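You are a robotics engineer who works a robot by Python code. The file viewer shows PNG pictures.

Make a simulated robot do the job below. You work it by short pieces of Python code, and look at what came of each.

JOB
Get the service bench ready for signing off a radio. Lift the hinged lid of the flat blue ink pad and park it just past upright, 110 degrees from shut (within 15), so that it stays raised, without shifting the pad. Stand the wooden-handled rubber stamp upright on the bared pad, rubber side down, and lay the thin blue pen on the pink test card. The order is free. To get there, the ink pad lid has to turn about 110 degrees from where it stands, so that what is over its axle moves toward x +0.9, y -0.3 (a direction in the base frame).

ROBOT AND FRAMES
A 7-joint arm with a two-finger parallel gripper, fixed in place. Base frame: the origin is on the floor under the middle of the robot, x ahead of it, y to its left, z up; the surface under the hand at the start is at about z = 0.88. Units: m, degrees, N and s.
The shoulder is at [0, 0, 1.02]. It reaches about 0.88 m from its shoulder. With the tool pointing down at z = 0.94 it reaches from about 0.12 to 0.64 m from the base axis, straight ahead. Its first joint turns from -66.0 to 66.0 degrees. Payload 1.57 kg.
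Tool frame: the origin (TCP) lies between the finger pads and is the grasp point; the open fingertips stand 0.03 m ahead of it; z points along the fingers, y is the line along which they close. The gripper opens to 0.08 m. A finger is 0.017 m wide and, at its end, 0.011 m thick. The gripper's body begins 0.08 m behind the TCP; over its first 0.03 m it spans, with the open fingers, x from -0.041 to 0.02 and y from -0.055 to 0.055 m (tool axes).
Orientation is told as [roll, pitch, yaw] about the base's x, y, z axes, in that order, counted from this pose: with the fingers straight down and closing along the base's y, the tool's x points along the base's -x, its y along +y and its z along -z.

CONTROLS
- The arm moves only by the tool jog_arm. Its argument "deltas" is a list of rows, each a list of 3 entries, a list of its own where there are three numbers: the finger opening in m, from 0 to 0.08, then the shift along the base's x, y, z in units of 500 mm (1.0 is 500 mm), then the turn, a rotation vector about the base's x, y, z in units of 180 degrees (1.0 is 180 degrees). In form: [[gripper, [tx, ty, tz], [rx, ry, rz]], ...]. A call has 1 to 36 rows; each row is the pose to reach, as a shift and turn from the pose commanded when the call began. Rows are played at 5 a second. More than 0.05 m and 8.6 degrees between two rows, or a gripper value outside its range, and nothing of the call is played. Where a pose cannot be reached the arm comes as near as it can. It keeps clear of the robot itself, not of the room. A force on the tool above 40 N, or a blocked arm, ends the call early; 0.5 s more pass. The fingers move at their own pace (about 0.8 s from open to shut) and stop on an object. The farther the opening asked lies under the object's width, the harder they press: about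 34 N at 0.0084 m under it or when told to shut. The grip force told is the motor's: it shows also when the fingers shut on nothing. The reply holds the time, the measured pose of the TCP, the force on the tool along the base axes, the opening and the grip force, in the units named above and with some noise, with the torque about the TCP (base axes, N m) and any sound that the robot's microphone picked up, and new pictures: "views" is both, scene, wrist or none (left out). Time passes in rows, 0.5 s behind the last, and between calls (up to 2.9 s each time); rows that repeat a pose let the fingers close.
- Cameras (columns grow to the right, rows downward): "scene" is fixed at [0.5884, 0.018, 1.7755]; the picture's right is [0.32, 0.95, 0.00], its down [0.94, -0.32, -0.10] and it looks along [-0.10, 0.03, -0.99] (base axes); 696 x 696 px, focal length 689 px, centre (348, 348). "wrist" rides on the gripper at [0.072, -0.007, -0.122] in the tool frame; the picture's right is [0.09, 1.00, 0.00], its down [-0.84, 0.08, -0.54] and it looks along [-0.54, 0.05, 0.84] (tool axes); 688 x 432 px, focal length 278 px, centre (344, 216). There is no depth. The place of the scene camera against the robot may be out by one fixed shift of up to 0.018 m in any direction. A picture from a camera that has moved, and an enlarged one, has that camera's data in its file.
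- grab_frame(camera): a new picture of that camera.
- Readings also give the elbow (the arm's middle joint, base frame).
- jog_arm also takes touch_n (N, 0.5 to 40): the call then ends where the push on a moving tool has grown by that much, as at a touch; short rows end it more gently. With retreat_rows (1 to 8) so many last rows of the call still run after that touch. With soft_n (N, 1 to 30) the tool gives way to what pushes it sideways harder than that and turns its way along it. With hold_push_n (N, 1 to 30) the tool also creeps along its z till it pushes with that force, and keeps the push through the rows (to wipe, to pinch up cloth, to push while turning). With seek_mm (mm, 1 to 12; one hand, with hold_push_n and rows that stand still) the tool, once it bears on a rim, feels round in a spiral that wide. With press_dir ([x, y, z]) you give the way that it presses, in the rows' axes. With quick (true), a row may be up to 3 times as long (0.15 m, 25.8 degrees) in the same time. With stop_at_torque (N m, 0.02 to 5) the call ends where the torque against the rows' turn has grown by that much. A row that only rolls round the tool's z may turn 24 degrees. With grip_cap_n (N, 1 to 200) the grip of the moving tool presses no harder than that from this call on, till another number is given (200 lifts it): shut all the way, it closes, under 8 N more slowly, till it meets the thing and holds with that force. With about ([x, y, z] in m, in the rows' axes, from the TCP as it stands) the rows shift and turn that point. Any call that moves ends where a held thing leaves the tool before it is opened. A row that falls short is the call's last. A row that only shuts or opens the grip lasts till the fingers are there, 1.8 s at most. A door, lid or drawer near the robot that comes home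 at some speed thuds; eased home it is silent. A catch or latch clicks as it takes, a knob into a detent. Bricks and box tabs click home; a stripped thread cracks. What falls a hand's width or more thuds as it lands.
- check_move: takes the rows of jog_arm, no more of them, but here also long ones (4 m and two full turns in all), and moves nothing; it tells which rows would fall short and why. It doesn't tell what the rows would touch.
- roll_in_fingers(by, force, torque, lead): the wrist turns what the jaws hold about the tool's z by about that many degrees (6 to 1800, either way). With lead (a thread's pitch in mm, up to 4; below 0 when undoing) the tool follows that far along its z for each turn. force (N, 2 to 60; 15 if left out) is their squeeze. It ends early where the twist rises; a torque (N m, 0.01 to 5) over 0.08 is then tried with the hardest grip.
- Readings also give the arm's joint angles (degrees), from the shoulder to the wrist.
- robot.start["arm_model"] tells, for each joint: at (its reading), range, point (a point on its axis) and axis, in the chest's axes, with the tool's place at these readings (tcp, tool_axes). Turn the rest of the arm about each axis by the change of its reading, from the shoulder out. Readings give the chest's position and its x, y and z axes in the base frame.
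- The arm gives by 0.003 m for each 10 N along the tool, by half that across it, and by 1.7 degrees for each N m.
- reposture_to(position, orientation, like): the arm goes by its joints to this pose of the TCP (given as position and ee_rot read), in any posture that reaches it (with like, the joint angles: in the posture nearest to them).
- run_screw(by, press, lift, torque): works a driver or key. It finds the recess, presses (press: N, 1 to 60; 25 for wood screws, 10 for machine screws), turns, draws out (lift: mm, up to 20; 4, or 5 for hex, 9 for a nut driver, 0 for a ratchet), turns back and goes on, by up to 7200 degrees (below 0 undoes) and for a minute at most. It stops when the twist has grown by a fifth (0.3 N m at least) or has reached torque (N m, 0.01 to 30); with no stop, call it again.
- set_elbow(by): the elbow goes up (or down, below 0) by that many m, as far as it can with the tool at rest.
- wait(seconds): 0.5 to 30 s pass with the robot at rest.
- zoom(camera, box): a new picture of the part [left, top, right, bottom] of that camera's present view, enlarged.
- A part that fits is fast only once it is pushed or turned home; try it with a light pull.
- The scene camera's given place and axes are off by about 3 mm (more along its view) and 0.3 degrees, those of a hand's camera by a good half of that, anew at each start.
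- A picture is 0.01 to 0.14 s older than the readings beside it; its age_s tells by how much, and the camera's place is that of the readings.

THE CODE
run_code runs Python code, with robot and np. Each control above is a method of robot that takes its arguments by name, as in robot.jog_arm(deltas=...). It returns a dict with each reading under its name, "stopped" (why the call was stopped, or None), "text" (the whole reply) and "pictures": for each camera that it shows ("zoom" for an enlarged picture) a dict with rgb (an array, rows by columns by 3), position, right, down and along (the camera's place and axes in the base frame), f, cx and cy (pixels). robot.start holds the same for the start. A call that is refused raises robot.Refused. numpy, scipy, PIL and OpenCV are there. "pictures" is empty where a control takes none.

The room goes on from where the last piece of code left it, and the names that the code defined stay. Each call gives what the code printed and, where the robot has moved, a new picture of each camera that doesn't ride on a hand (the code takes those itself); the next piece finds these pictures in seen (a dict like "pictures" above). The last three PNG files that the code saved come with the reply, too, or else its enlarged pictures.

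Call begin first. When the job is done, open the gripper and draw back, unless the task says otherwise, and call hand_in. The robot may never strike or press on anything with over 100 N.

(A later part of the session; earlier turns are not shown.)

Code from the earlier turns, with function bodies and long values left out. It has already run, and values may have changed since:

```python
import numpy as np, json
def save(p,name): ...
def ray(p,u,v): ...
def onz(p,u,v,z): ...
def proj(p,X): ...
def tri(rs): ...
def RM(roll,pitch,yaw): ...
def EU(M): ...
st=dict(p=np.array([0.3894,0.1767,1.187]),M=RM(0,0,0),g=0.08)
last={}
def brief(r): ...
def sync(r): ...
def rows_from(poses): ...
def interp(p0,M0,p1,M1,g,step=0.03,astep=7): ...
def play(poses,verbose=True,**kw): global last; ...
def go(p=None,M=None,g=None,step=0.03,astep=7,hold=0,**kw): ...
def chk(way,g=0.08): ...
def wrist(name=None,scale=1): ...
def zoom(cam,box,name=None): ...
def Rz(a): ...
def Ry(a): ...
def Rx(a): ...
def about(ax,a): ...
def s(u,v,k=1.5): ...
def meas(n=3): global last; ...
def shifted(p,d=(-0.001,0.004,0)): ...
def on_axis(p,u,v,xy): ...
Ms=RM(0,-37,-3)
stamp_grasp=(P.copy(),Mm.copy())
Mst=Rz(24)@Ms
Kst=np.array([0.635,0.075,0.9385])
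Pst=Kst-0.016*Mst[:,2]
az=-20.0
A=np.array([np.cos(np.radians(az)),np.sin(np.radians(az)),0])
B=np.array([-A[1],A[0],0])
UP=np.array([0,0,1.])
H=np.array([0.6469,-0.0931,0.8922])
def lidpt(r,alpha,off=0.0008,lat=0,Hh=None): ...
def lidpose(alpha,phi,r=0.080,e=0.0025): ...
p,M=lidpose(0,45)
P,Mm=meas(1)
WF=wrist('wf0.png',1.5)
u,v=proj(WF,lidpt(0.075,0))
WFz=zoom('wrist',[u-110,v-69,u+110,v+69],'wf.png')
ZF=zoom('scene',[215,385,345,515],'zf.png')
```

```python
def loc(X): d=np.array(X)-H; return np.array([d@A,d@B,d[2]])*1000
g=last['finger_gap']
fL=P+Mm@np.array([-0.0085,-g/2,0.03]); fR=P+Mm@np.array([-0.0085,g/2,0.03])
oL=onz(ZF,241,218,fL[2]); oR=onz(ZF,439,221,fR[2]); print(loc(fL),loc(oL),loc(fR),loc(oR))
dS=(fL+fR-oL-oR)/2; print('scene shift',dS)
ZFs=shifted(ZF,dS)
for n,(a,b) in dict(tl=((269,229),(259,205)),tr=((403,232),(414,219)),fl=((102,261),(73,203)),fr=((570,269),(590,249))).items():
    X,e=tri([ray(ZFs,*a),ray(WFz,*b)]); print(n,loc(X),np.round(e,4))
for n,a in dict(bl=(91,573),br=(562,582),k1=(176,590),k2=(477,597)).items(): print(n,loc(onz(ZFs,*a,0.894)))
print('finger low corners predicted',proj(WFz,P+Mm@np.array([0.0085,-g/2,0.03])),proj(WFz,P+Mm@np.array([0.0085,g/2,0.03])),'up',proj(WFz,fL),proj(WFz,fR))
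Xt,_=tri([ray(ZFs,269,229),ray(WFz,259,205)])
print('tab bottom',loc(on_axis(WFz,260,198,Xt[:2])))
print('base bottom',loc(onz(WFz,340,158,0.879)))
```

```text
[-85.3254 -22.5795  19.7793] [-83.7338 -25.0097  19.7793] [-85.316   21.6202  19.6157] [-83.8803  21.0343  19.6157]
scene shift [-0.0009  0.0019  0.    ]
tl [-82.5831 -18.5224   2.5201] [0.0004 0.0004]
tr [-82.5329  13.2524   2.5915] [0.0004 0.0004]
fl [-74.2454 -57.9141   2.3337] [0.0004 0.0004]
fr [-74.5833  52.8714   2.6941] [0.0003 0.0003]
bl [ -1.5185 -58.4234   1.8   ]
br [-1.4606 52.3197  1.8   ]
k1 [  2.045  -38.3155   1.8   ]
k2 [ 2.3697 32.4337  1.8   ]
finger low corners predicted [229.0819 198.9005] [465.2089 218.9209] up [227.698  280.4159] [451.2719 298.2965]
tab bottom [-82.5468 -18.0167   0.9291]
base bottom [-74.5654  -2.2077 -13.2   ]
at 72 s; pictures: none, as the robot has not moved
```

```python
H=H-0.0027*B+np.array([0,0,0.0008])
def servo(p,M=None,n=3,tol=0.0005,**kw):
    for i in range(n):
        P,Mm=meas(1); e=np.array(p)-P
        if np.linalg.norm(e)<tol: break
        go(st['p']+e*0.8,hold=1,verbose=False,**kw)
    P,Mm=meas(1); print('servo err mm',(P-p)*1000); return P,Mm
p,M=lidpose(0,45)
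go(p-0.008*M[:,2],M,step=0.004,g=0.040,hold=2)
P,Mm=servo(p-0.008*M[:,2])
r=go(st['p']+0.008*M[:,2],step=0.001,touch_n=3,hold=2)
P,Mm=meas(1); print('err',(P-p)*1000,'Q',loc(P+0.0275*Mm[:,2]))
WG=wrist(); u,v=proj(WG,lidpt(0.075,0)); WGz=zoom('wrist',[u-110,v-69,u+110,v+69],'wf.png')
ZG=zoom('scene',[215,385,345,515],'zf.png')
```

```text
{'clock': 73.2, 'position': [0.5475, -0.0595, 0.9193], 'ee_rot': [-0.1, -45.3, -19.8], 'wrist_force': [0.0, 0.5, 0.3], 'ft_torque': [-0.03, -0.01, 0.01], 'finger_gap': 0.0399, 'grip_force': 0.1, 'joint angles': [0.8, -7.2, 76.8, 60.9, -66.9, 14.8, 79.8], 'stopped': None}
servo err mm [-0.6127  1.0901 -1.2023]
{'clock': 79.0, 'position': [0.5519, -0.0598, 0.9142], 'ee_rot': [-0.2, -45.5, -19.7], 'wrist_force': [-0.3, 0.5, 2.4], 'ft_torque': [0.02, -0.06, -0.02], 'finger_gap': 0.0399, 'grip_force': 0.0, 'joint angles': [0.9, -6.0, 77.3, 59.2, -67.3, 14.7, 80.1], 'stopped': None}
err [-0.7284  1.9248  0.7546] Q [-81.1737   1.5663   1.7251]
at 80 s; pictures: scene, wf.png, zf.png
```

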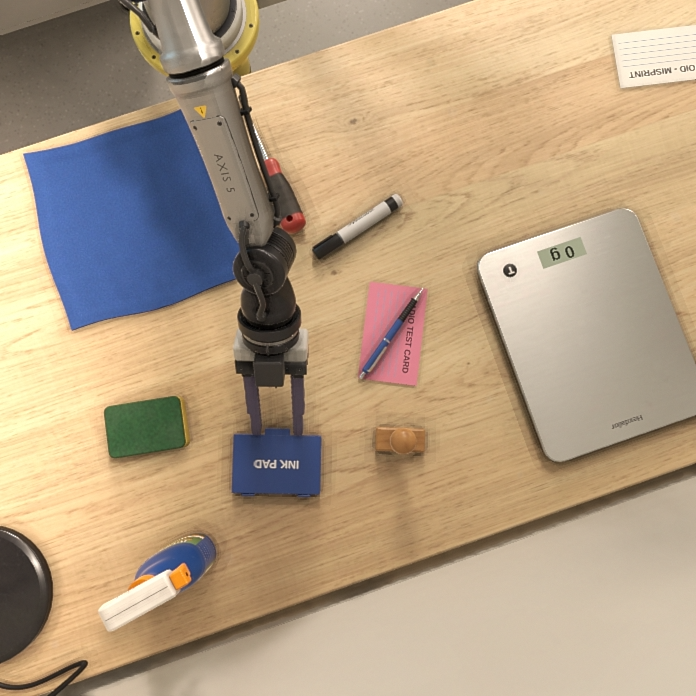

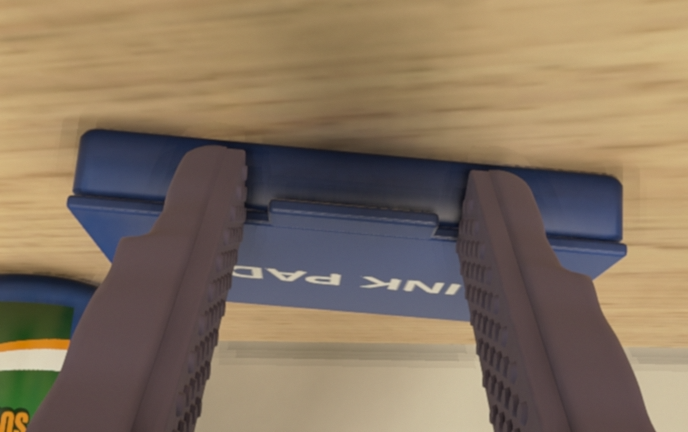

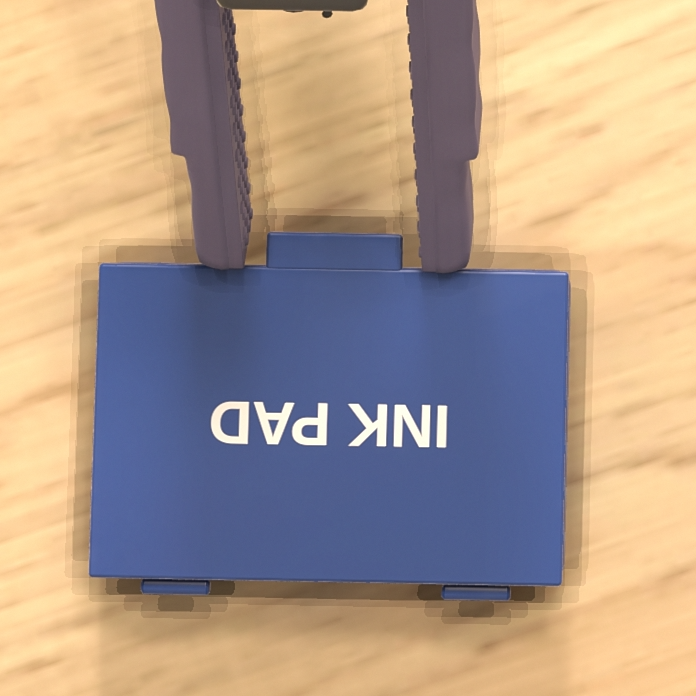

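```python
brief(last); print('cmd',st['p'],'Q cmd',loc(st['p']+0.0275*st['M'][:,2]))
g=0.04
print('pred low',proj(WGz,P+Mm@np.array([0.0085,-g/2,0.03])),proj(WGz,P+Mm@np.array([0.0085,g/2,0.03])),'up',proj(WGz,P+Mm@np.array([-0.0085,-g/2,0.03])),proj(WGz,P+Mm@np.array([-0.0085,g/2,0.03])))
fL=P+Mm@np.array([-0.0085,-g/2,0.03]); fR=P+Mm@np.array([-0.0085,g/2,0.03])
oL=onz(ZG,243,268,fL[2]); oR=onz(ZG,422,271,fR[2]); dS2=(fL+fR-oL-oR)/2; print('shift',dS2)
ZGs=shifted(ZG,dS2)
for n,(a,b) in dict(tl=((267,233),(270,208)),tr=((402,235),(438,222)),fl=((100,264),(68,204)),fr=((568,272),(627,254))).items():
    X,e=tri([ray(ZGs,*a),ray(WGz,*b)]); print(n,loc(X),np.round(e,4))
r=go(st['p']-0.002*st['M'][:,2],step=0.001,hold=3)
P,Mm=meas(2); brief(last); print('Q',loc(P+0.0275*Mm[:,2]))
WH=wrist(); u,v=proj(WH,lidpt(0.078,0)); WHz=zoom('wrist',[u-57,v-36,u+57,v+36],'wf.png')
ZH=zoom('scene',[215,385,345,515],'zf.png')
```

```text
{'clock': 79.5, 'position': [0.5518, -0.0597, 0.914], 'ee_rot': [-0.2, -45.5, -19.7], 'wrist_force': [-0.7, -0.2, 1.3], 'ft_torque': [0.01, -0.09, 0.01], 'finger_gap': 0.0399, 'grip_force': 0.1, 'joint angles': [0.9, -6.0, 77.4, 59.1, -67.3, 14.7, 80.2], 'stopped': None}
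cmd [ 0.5518 -0.0606  0.9123] Q cmd [-81.0596   0.6613  -0.1545]
pred low [251.264  158.4166] [463.0349 176.5998] up [249.0595 239.1645] [449.7398 255.5222]
shift [-0.0002  0.0039 -0.    ]
tl [-81.6336 -14.4658   2.0905] [0.0001 0.0001]
tr [-81.7747  17.5777   2.0395] [0.0002 0.0002]
fl [-73.664  -54.0456   2.1192] [0.0002 0.0002]
fr [-73.8859  57.2429   2.6747] [0.0003 0.0003]
{'clock': 80.6, 'position': [0.5515, -0.0596, 0.914], 'ee_rot': [-0.2, -45.3, -19.8], 'wrist_force': [-0.2, -0.2, -0.2], 'ft_torque': [0.0, -0.02, -0.02], 'finger_gap': 0.0399, 'grip_force': 0.1, 'joint angles': [0.9, -6.3, 77.3, 59.6, -67.2, 14.7, 80.0], 'stopped': None}
{'clock': 81.6, 'position': [0.5516, -0.0596, 0.9141], 'ee_rot': [-0.2, -45.3, -19.8], 'wrist_force': [0.1, 0.5, 0.2], 'ft_torque': [0.0, -0.04, 0.03], 'finger_gap': 0.0399, 'grip_force': 0.0, 'joint angles': [0.9, -6.3, 77.3, 59.6, -67.2, 14.7, 80.0], 'stopped': None}
Q [-81.4633   1.5574   1.7568]
at 82 s; pictures: scene, wf.png, zf.png
```

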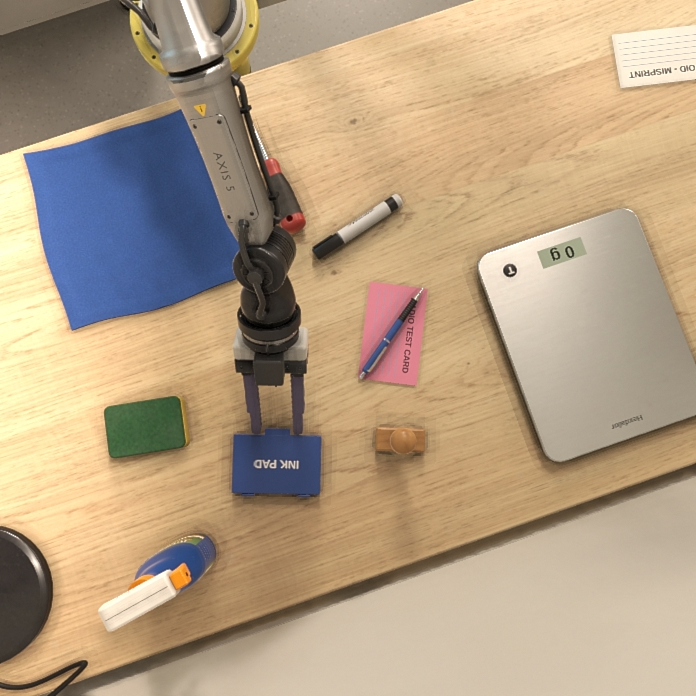

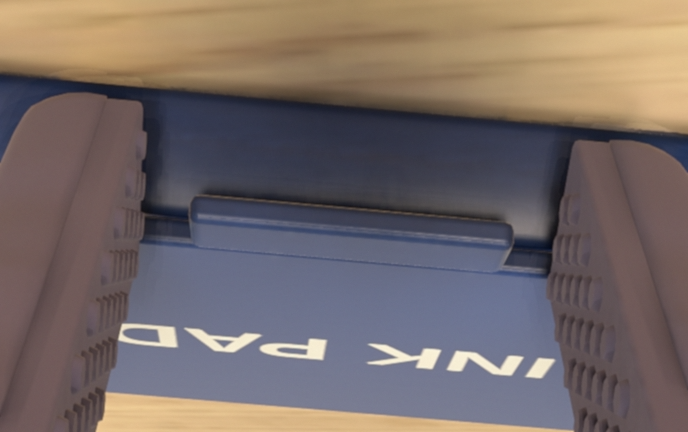

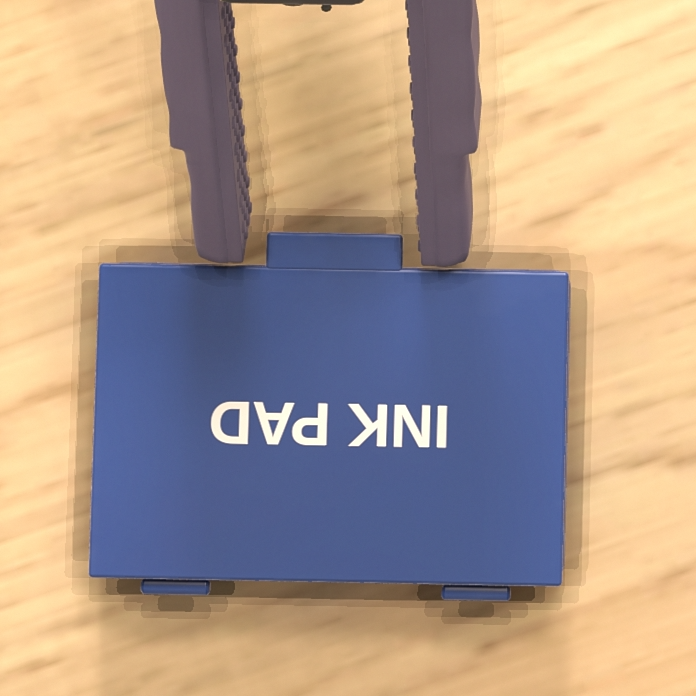

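```python
r=go(g=0.0,grip_cap_n=4,hold=8)
P,Mm=meas(2); brief(last)
WH=wrist(); u,v=proj(WH,lidpt(0.078,0)); WHz=zoom('wrist',[u-57,v-36,u+57,v+36],'wf.png')
ZH=zoom('scene',[215,385,345,515],'zf.png')
```

```text
{'clock': 84.4, 'position': [0.5514, -0.06, 0.9142], 'ee_rot': [-0.2, -45.3, -19.8], 'wrist_force': [-0.5, 0.1, -0.5], 'ft_torque': [0.0, 0.01, -0.01], 'finger_gap': 0.0318, 'grip_force': 5.2, 'joint angles': [0.9, -6.3, 77.3, 59.6, -67.1, 14.7, 80.0], 'stopped': None}
{'clock': 85.5, 'position': [0.5515, -0.06, 0.9142], 'ee_rot': [-0.2, -45.3, -19.8], 'wrist_force': [-0.7, -0.9, -0.4], 'ft_torque': [0.01, -0.01, 0.02], 'finger_gap': 0.0318, 'grip_force': 5.1, 'joint angles': [0.9, -6.3, 77.3, 59.6, -67.1, 14.7, 80.0], 'stopped': None}
at 85 s; pictures: scene, wf.png, zf.png
```

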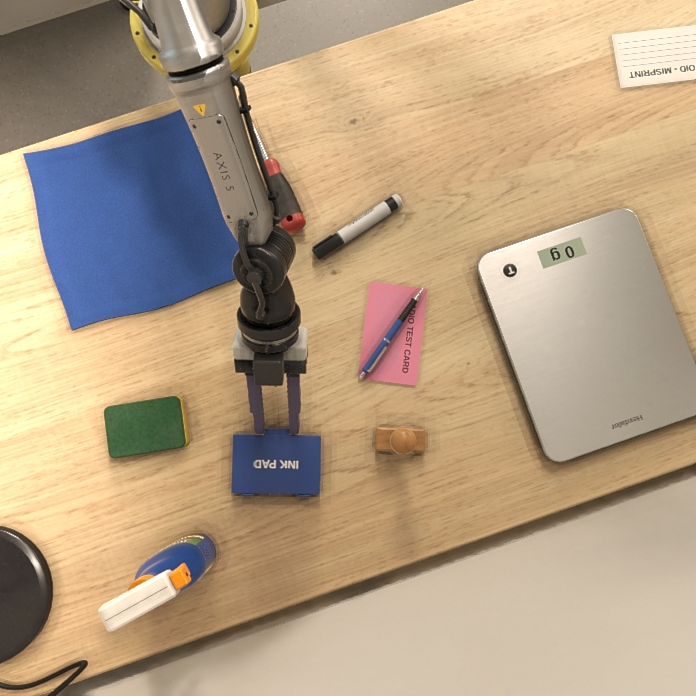

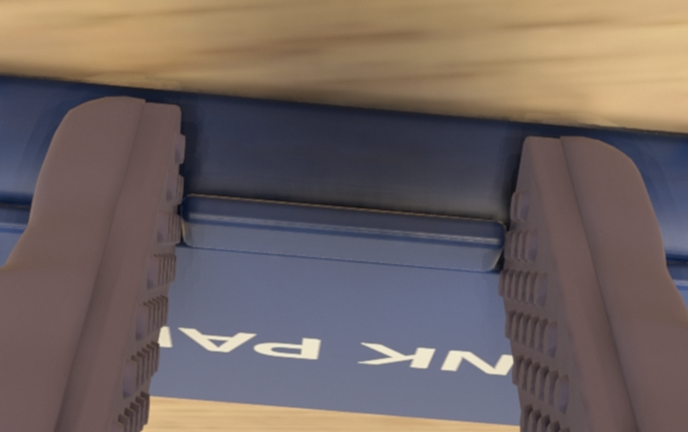

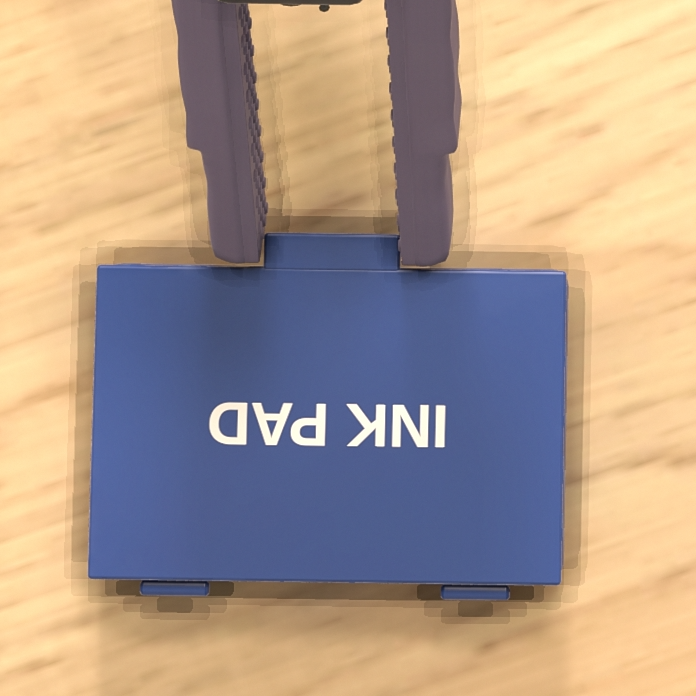

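```python
Qt=np.array([-0.002,0,0.0278]); RAD=0.0797
Qc0=st['p']+st['M']@Qt; Hc=Qc0+RAD*A-0.0008*UP; print(Hc,H)
def phi_of(a): return 45-29*a/110
def arcpose(a,r=None):
    M=RM(0,-phi_of(a),az); return lidpt(RAD if r is None else r,a,Hh=Hc)-M@Qt,M
cur_a=0
def arc(a1,da=1.5,**kw):
    global cur_a
    n=int(np.ceil(abs(a1-cur_a)/da)); al=np.linspace(cur_a,a1,n+1)[1:]
    ps=[(0.0,)+arcpose(a) for a in al]; ps+=[ps[-1]]*2
    r=play(ps,**kw)
    if not r['stopped']: cur_a=a1
    return r
def look():
    global WL,ZL
    WL=wrist('wl.png',1.5); ZL=zoom('scene',[215,400,345,530],'zl.png')
chk([arcpose(a) for a in (20,45,70,90,110,115)],g=0.0)
r=arc(15,da=1.0,touch_n=6); look()
```

```text
[ 0.6451 -0.0946  0.8947] [ 0.646  -0.0956  0.893 ]
every row is in reach
{'clock': 89.0, 'position': [0.555, -0.0639, 0.9361], 'ee_rot': [-0.2, -41.1, -19.7], 'wrist_force': [0.7, -0.2, -0.9], 'ft_torque': [0.01, 0.04, -0.01], 'finger_gap': 0.0318, 'grip_force': 5.5, 'joint angles': [1.6, 2.3, 57.7, 71.3, -53.9, 15.0, 66.8], 'stopped': None}
at 89 s; pictures: scene, wl.png, zl.png
```

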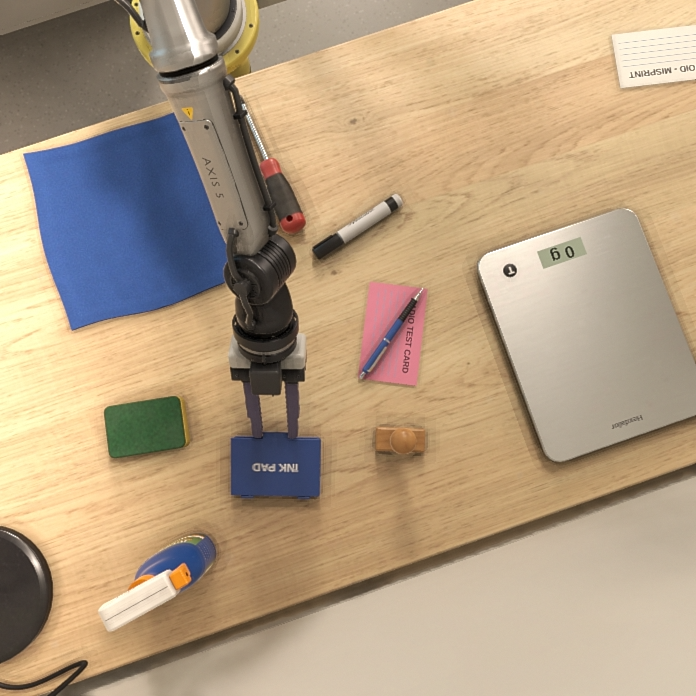

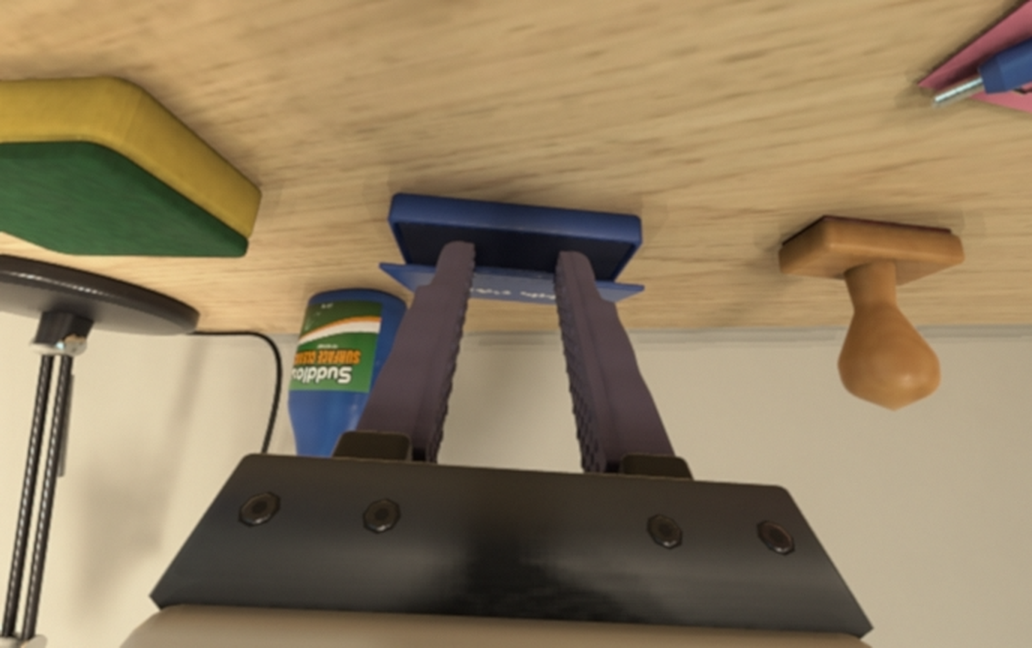

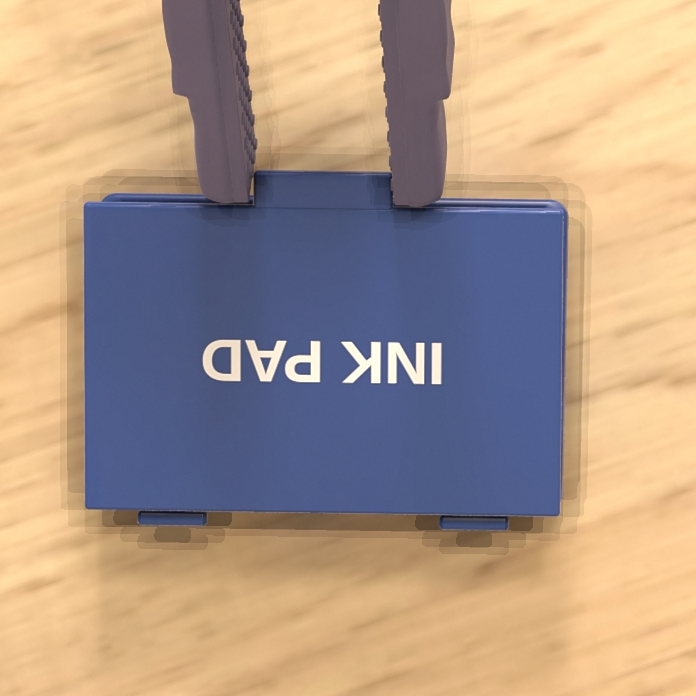

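```python
print('meas-cmd',loc(np.array(last['position'])-st['p']+H))
Hc=Hc-0.0028*A+0.0006*B
p,M=arcpose(15); go(p,M,step=0.001,hold=1)
r=arc(35,da=1.25,touch_n=6); look()
print('meas-cmd',loc(np.array(last['position'])-st['p']+H))
```

```text
meas-cmd [ 1.3434 -1.9539  0.3845]
{'clock': 90.0, 'position': [0.552, -0.0588, 0.9373], 'ee_rot': [-0.2, -41.2, -19.7], 'wrist_force': [-0.1, 1.3, -1.1], 'ft_torque': [0.01, 0.03, -0.02], 'finger_gap': 0.0318, 'grip_force': 5.2, 'joint angles': [1.3, 1.2, 58.4, 71.7, -54.2, 15.2, 67.3], 'stopped': None}
{'clock': 93.8, 'position': [0.5652, -0.0638, 0.9634], 'ee_rot': [-0.2, -35.9, -19.9], 'wrist_force': [-0.5, 0.0, -0.4], 'ft_torque': [0.04, 0.05, -0.01], 'finger_gap': 0.0318, 'grip_force': 5.2, 'joint angles': [2.6, 12.4, 36.8, 79.0, -31.6, 19.9, 44.2], 'stopped': None}
meas-cmd [-0.1453  1.0286  0.9827]
at 94 s; pictures: scene, wl.png, zl.png
```

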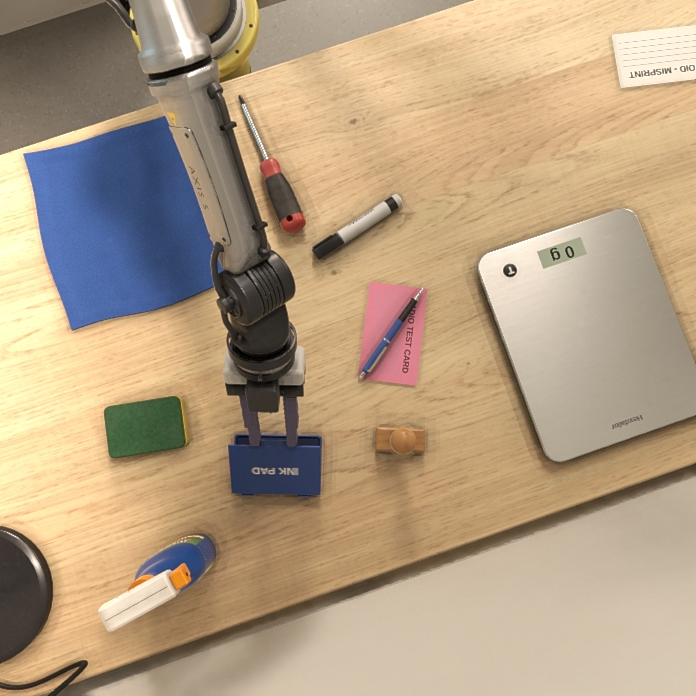

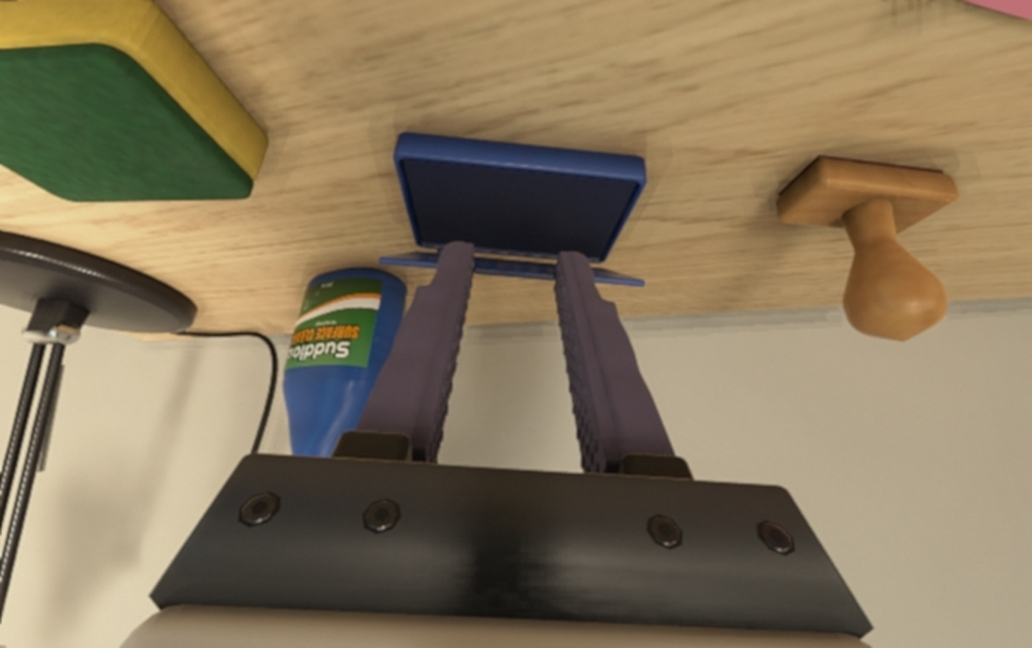

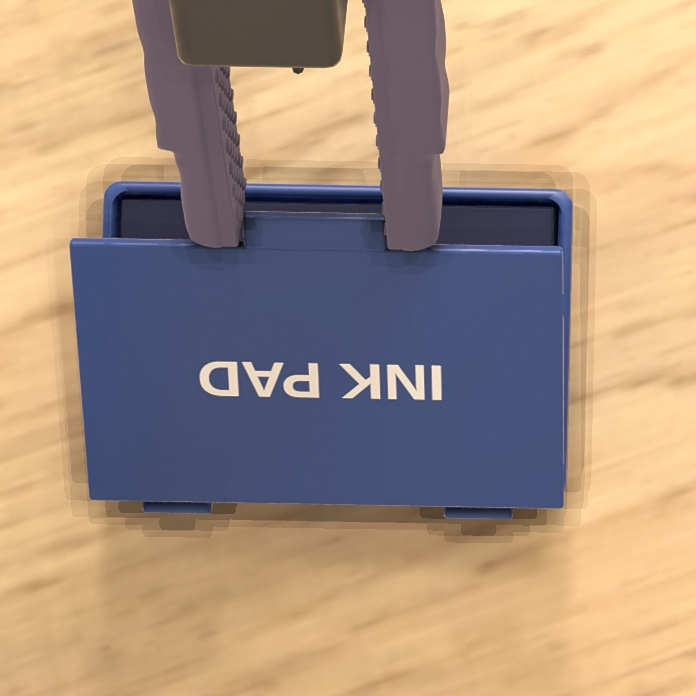

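```python
r=arc(62,da=1.25,touch_n=6); look()
print('meas-cmd',loc(np.array(last['position'])-st['p']+H))
u,v=proj(WL,lidpt(0.04,30)); WLz=zoom('wrist',[u-130,v-82,u+130,v+82],'wlz.png')
```

```text
{'clock': 98.8, 'position': [0.5951, -0.0775, 0.9904], 'ee_rot': [0.0, -28.7, -19.9], 'wrist_force': [-0.2, 0.0, -0.5], 'ft_torque': [0.04, 0.03, -0.02], 'finger_gap': 0.0318, 'grip_force': 5.1, 'joint angles': [4.6, 22.9, 24.6, 70.4, -12.8, 35.0, 24.1], 'stopped': None}
meas-cmd [ 1.7323 -1.6187  1.5555]
at 99 s; pictures: scene, wl.png, zl.png, wlz.png
```

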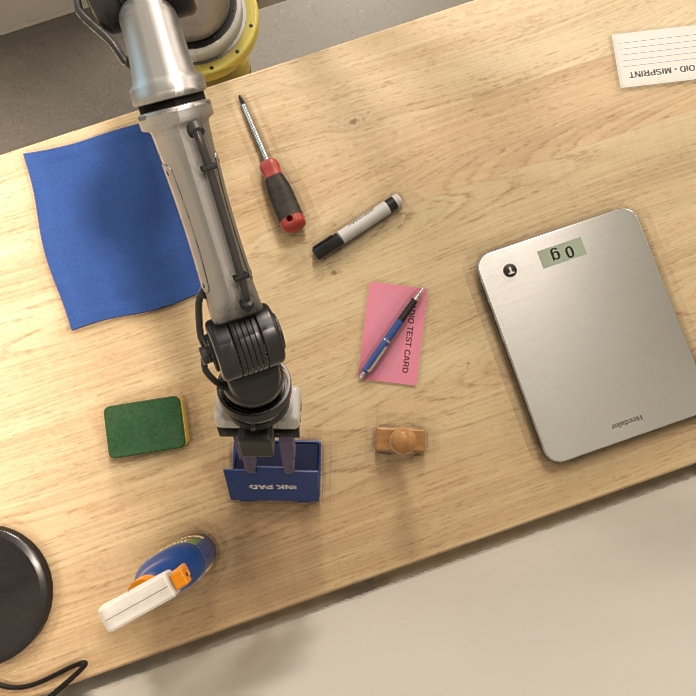

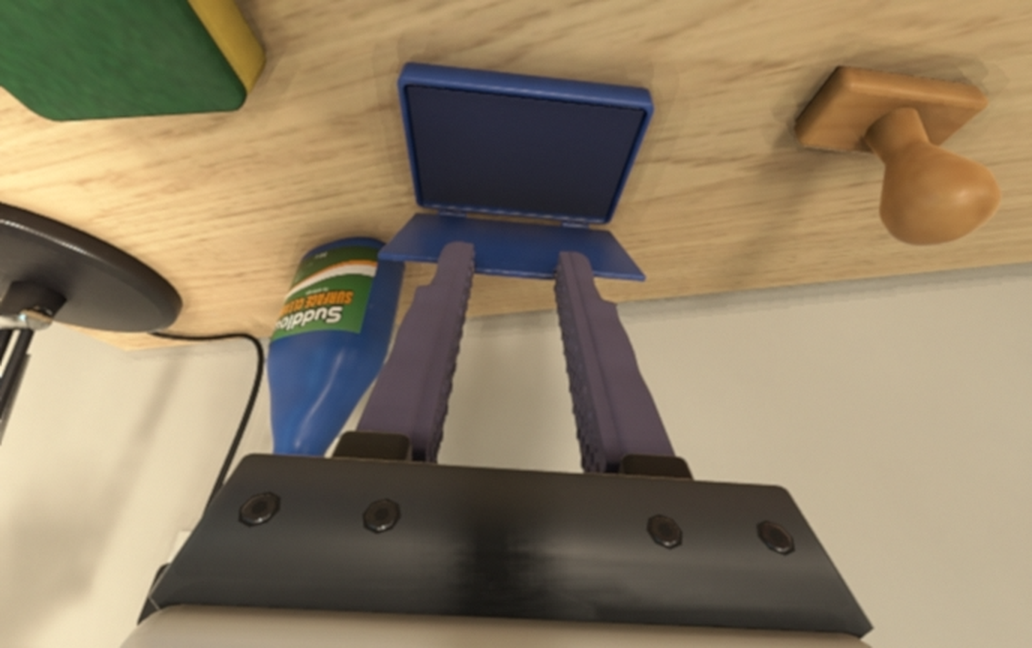

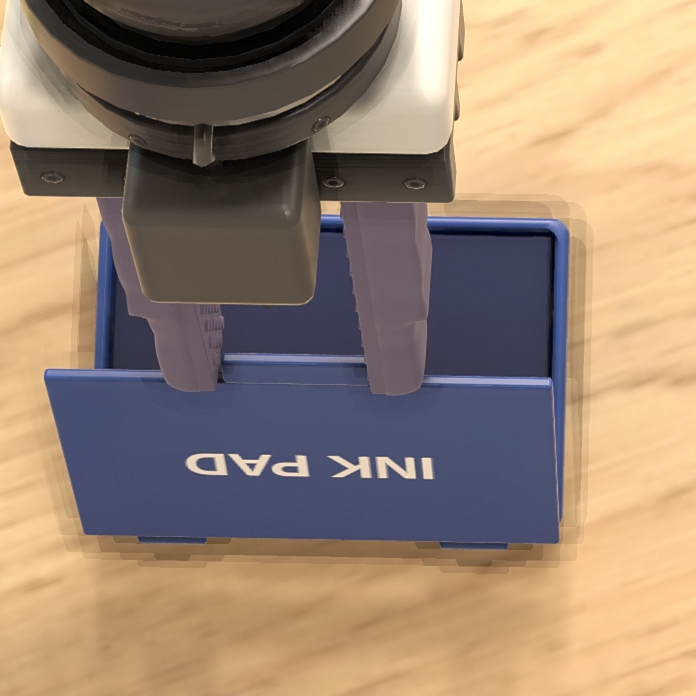

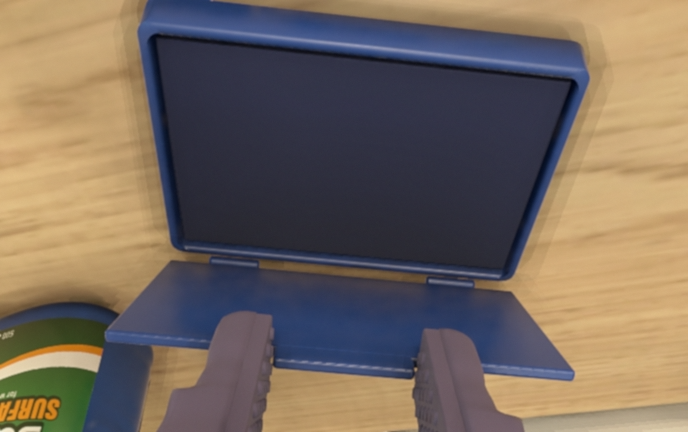

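```python
ZLs=shifted(ZL,(-0.0005,0.003,0))
o={}
for n,(a,b) in dict(tl=((46,370),(106,333)),tr=((552,379),(575,372)),bl=((84,534),(171,261)),br=((558,543),(513,292)),inkfr=((553,237),(572,82))).items():
    X,e=tri([ray(ZLs,*a),ray(WLz,*b)]); o[n]=loc(X); print(n,loc(X),np.round(e,4))
d=(o['tl']+o['tr']-o['bl']-o['br'])/2; print('lid angle',np.degrees(np.arctan2(d[2],-d[0])),np.linalg.norm(d))
for n,b in dict(fl=(153,35),fr=(575,79),bl=(183,241),br=(504,270)).items(): print('inner rim',n,loc(onz(WLz,*b,0.892)))
brief(last)
```

```text
tl [-34.5019 -54.8756  65.3364] [0. 0.]
tr [-34.9982  56.6323  65.799 ] [0.0009 0.0009]
bl [  7.8783 -55.2512   2.9271] [0.0003 0.0003]
br [ 7.1616 56.8764  4.2404] [0.0014 0.0014]
inkfr [-63.2884  53.1201  -3.1683] [0.0008 0.0008]
lid angle 55.7079501929056 75.02511803082965
inner rim fl [-65.8275 -50.4602  -1.    ]
inner rim fr [-65.9893  53.4717  -1.    ]
inner rim bl [  2.3877 -50.9996  -1.    ]
inner rim br [ 2.1791 54.2423 -1.    ]
{'clock': 98.8, 'position': [0.5951, -0.0775, 0.9904], 'ee_rot': [0.0, -28.7, -19.9], 'wrist_force': [-0.2, 0.0, -0.5], 'ft_torque': [0.04, 0.03, -0.02], 'finger_gap': 0.0318, 'grip_force': 5.1, 'joint angles': [4.6, 22.9, 24.6, 70.4, -12.8, 35.0, 24.1], 'stopped': None}
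at 99 s; pictures: none, as the robot has not moved
```

```python
r=go(g=0.0,grip_cap_n=1.5,hold=6)
P,Mm=meas(2); brief(last); look()
u,v=proj(WL,lidpt(0.04,30)); WLz=zoom('wrist',[u-130,v-92,u+130,v+72],'wlz.png')
```

```text
{'clock': 100.3, 'position': [0.5951, -0.0774, 0.9902], 'ee_rot': [0.0, -28.7, -19.9], 'wrist_force': [0.0, 0.2, -0.8], 'ft_torque': [0.0, -0.01, -0.01], 'finger_gap': 0.0321, 'grip_force': 4.2, 'joint angles': [4.6, 22.9, 24.6, 70.4, -12.8, 35.0, 24.1], 'stopped': None}
{'clock': 101.3, 'position': [0.5951, -0.0774, 0.9902], 'ee_rot': [0.0, -28.7, -19.9], 'wrist_force': [-0.2, 0.7, -1.3], 'ft_torque': [-0.01, 0.02, 0.03], 'finger_gap': 0.0321, 'grip_force': 3.4, 'joint angles': [4.6, 22.9, 24.6, 70.4, -12.8, 35.0, 24.1], 'stopped': None}
at 101 s; pictures: scene, wl.png, zl.png, wlz.png
```

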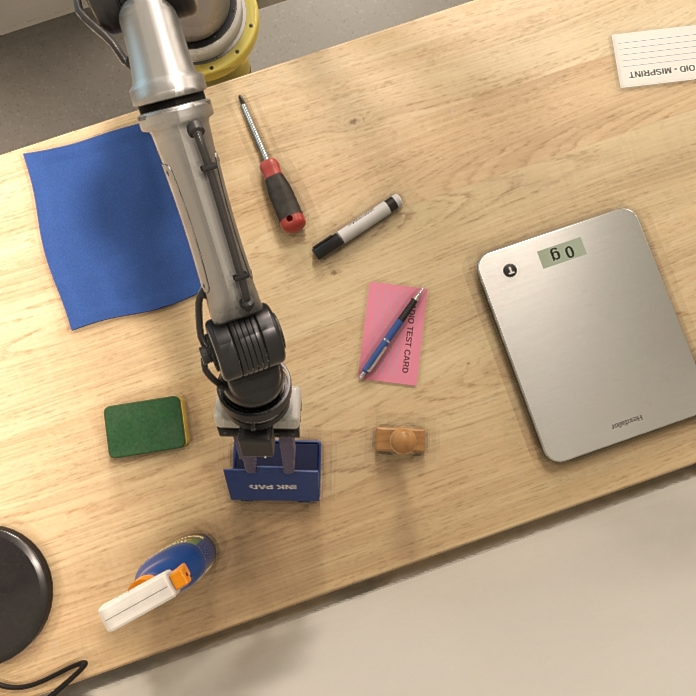

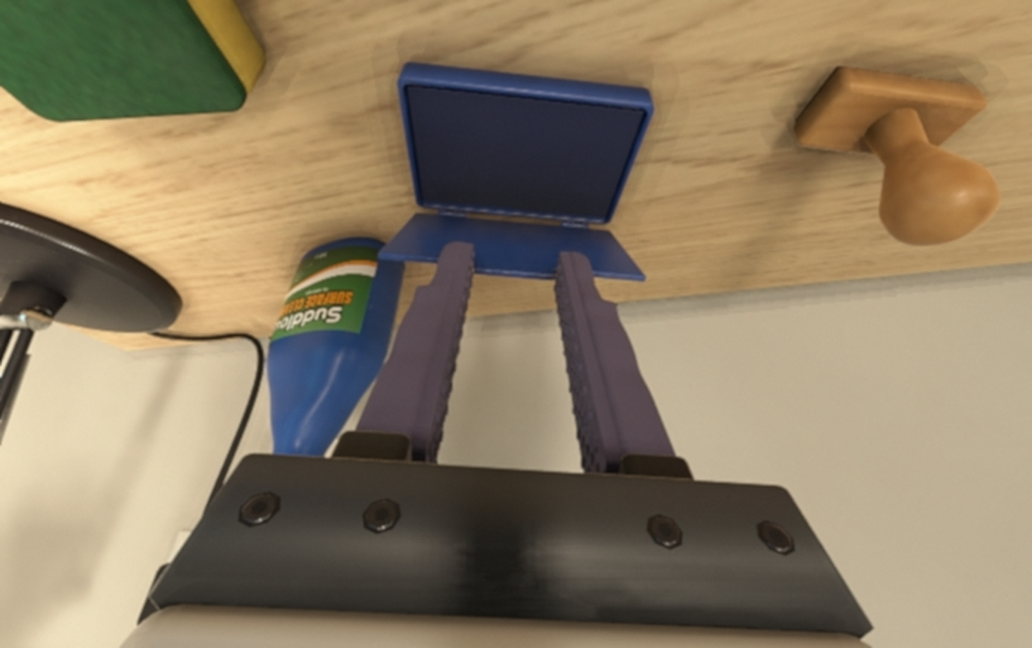

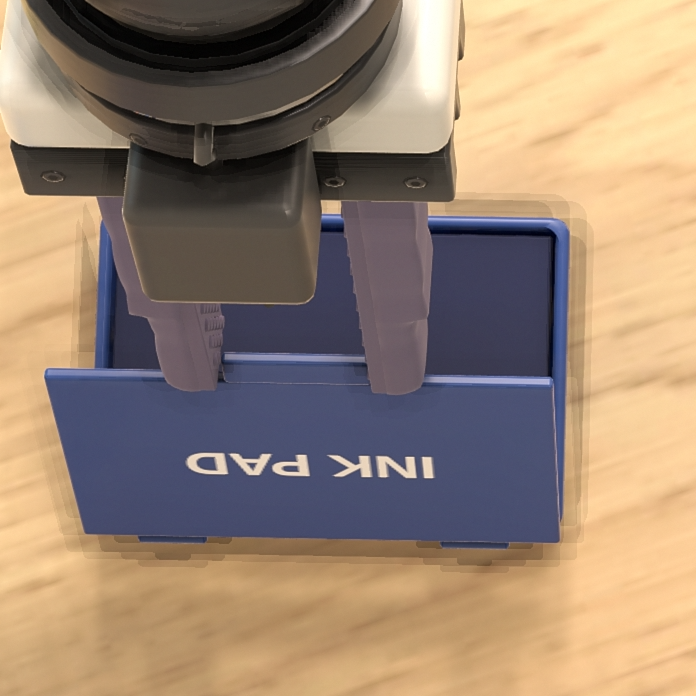

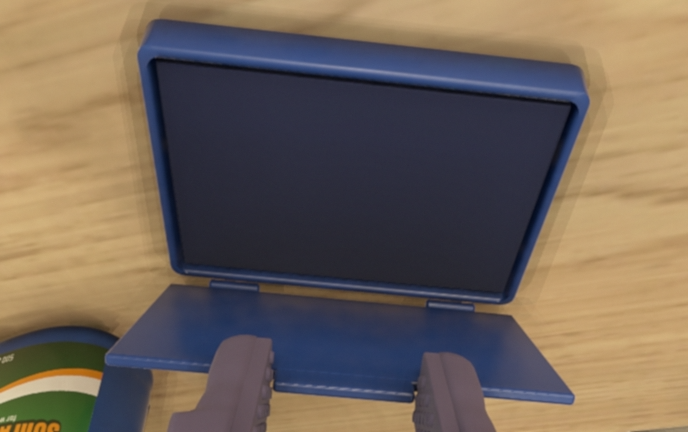

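```python
def measure_lid(sc,wr):
    ZLs=shifted(ZL,(-0.0005,0.003,0)); o={}
    for n in sc:
        X,e=tri([ray(ZLs,*sc[n]),ray(WLz,*wr[n])]); o[n]=loc(X); print(n,loc(X),np.round(e,4))
    return o
def look2():
    global WLz
    look(); u,v=proj(WL,lidpt(0.04,30)); WLz=zoom('wrist',[u-130,max(0,v-92),u+130,max(0,v-92)+164],'wlz.png')
r=go(st['p']-0.007*A-0.002*UP+0.0005*B,step=0.001,hold=3,touch_n=6)
P,Mm=meas(1); brief(last); look2()
```

```text
{'clock': 103.7, 'position': [0.588, -0.0714, 0.9874], 'ee_rot': [0.0, -28.7, -19.9], 'wrist_force': [0.7, -0.2, -1.0], 'ft_torque': [0.01, 0.03, 0.01], 'finger_gap': 0.0321, 'grip_force': 3.7, 'joint angles': [4.2, 21.3, 25.5, 72.2, -13.5, 33.9, 25.2], 'stopped': None}
{'clock': 104.2, 'position': [0.588, -0.0714, 0.9873], 'ee_rot': [0.0, -28.7, -19.9], 'wrist_force': [-0.4, 0.1, 0.1], 'ft_torque': [0.03, 0.03, 0.0], 'finger_gap': 0.0321, 'grip_force': 3.6, 'joint angles': [4.2, 21.3, 25.5, 72.2, -13.5, 33.9, 25.2], 'stopped': None}
at 104 s; pictures: scene, wl.png, zl.png, wlz.png
```

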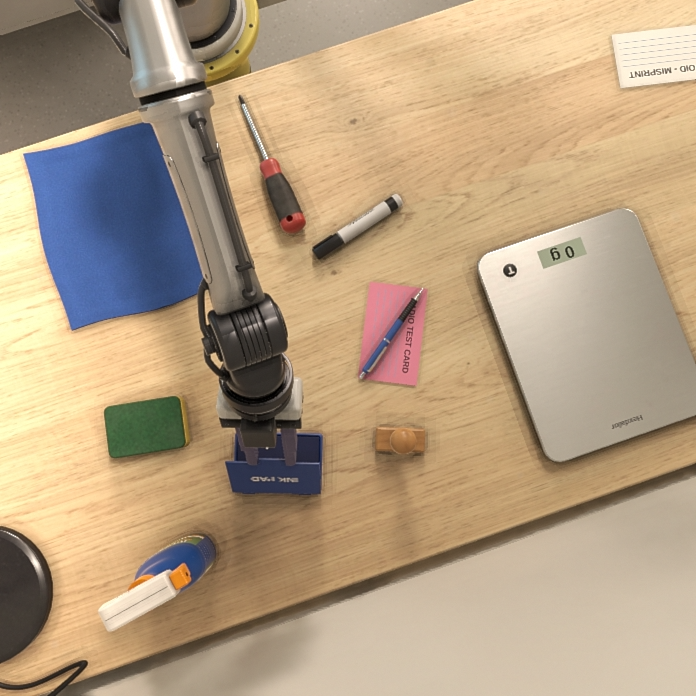

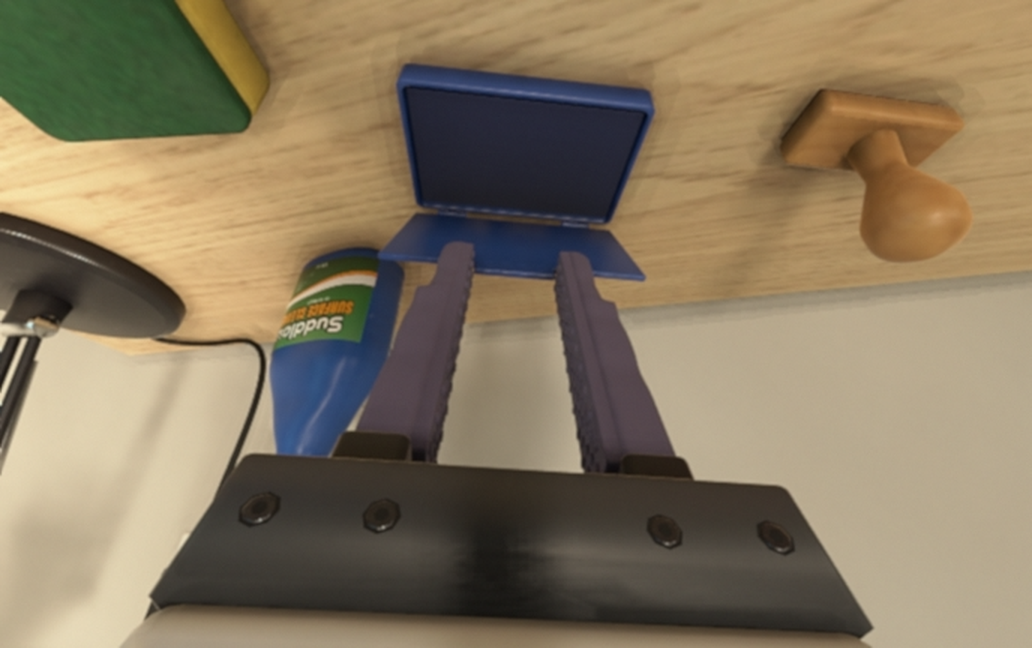

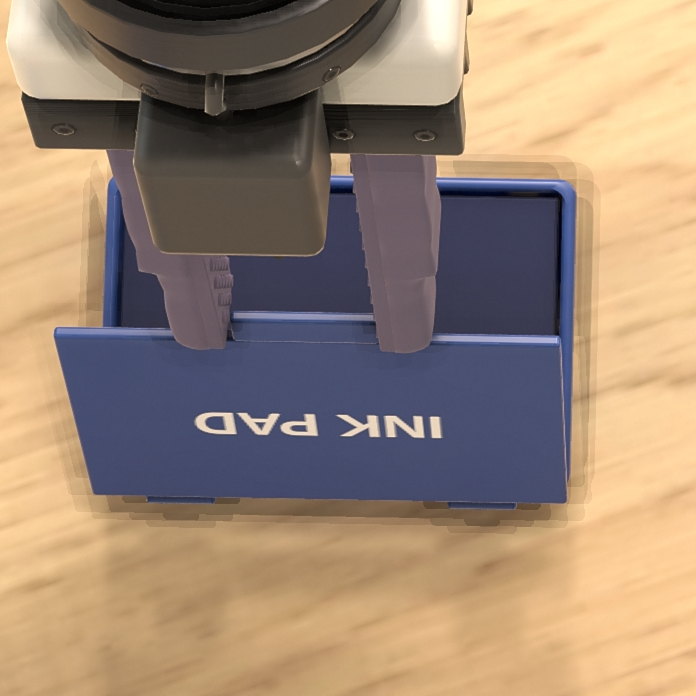

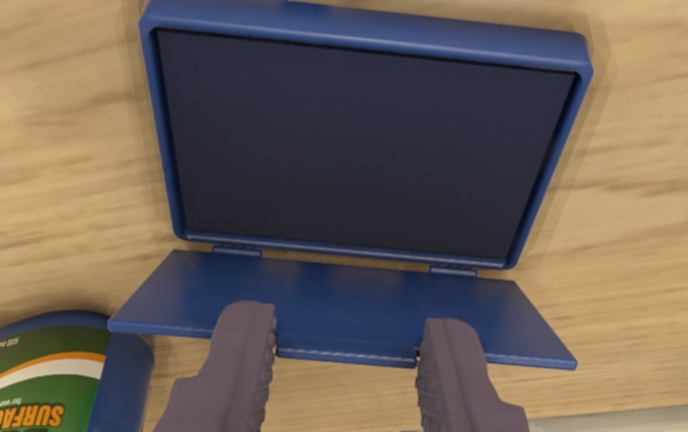

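```python
Qc=st['p']+st['M']@Qt
Hc=Qc-lidpt(RAD,56,Hh=np.zeros(3)); print(loc(Hc))
Hc=Hc+0.0008*A-0.0008*B-0.0008*UP
phi0=phi_of(62)
def phi_of(a): return phi0-(a-56) if a<=78 else phi0-22+(a-78)*(16-(phi0-22))/32
cur_a=56
chk([arcpose(a) for a in (60,70,78,85,92,100,110,115)],g=0.0)
r=arc(78,da=1.0,touch_n=6); P,Mm=meas(1); brief(last); look2()
print('meas-cmd',loc(np.array(last['position'])-st['p']+H))
```

```text
[-3.7536  1.7613  3.8866]
every row is in reach
{'clock': 109.2, 'position': [0.6243, -0.0866, 1.0024], 'ee_rot': [-0.1, -6.9, -19.7], 'wrist_force': [-0.2, 0.1, -0.1], 'ft_torque': [-0.03, -0.06, 0.0], 'finger_gap': 0.0319, 'grip_force': 3.8, 'joint angles': [7.3, 51.1, 4.9, 38.3, -1.7, 79.0, 12.7], 'stopped': None}
{'clock': 109.8, 'position': [0.6242, -0.0867, 1.0024], 'ee_rot': [-0.1, -6.9, -19.7], 'wrist_force': [0.0, 0.5, 0.8], 'ft_torque': [0.02, -0.04, -0.02], 'finger_gap': 0.0319, 'grip_force': 2.9, 'joint angles': [7.3, 51.1, 4.9, 38.4, -1.7, 79.0, 12.7], 'stopped': None}
meas-cmd [ 0.4297 -0.0111  0.8077]
at 110 s; pictures: scene, wl.png, zl.png, wlz.png
```

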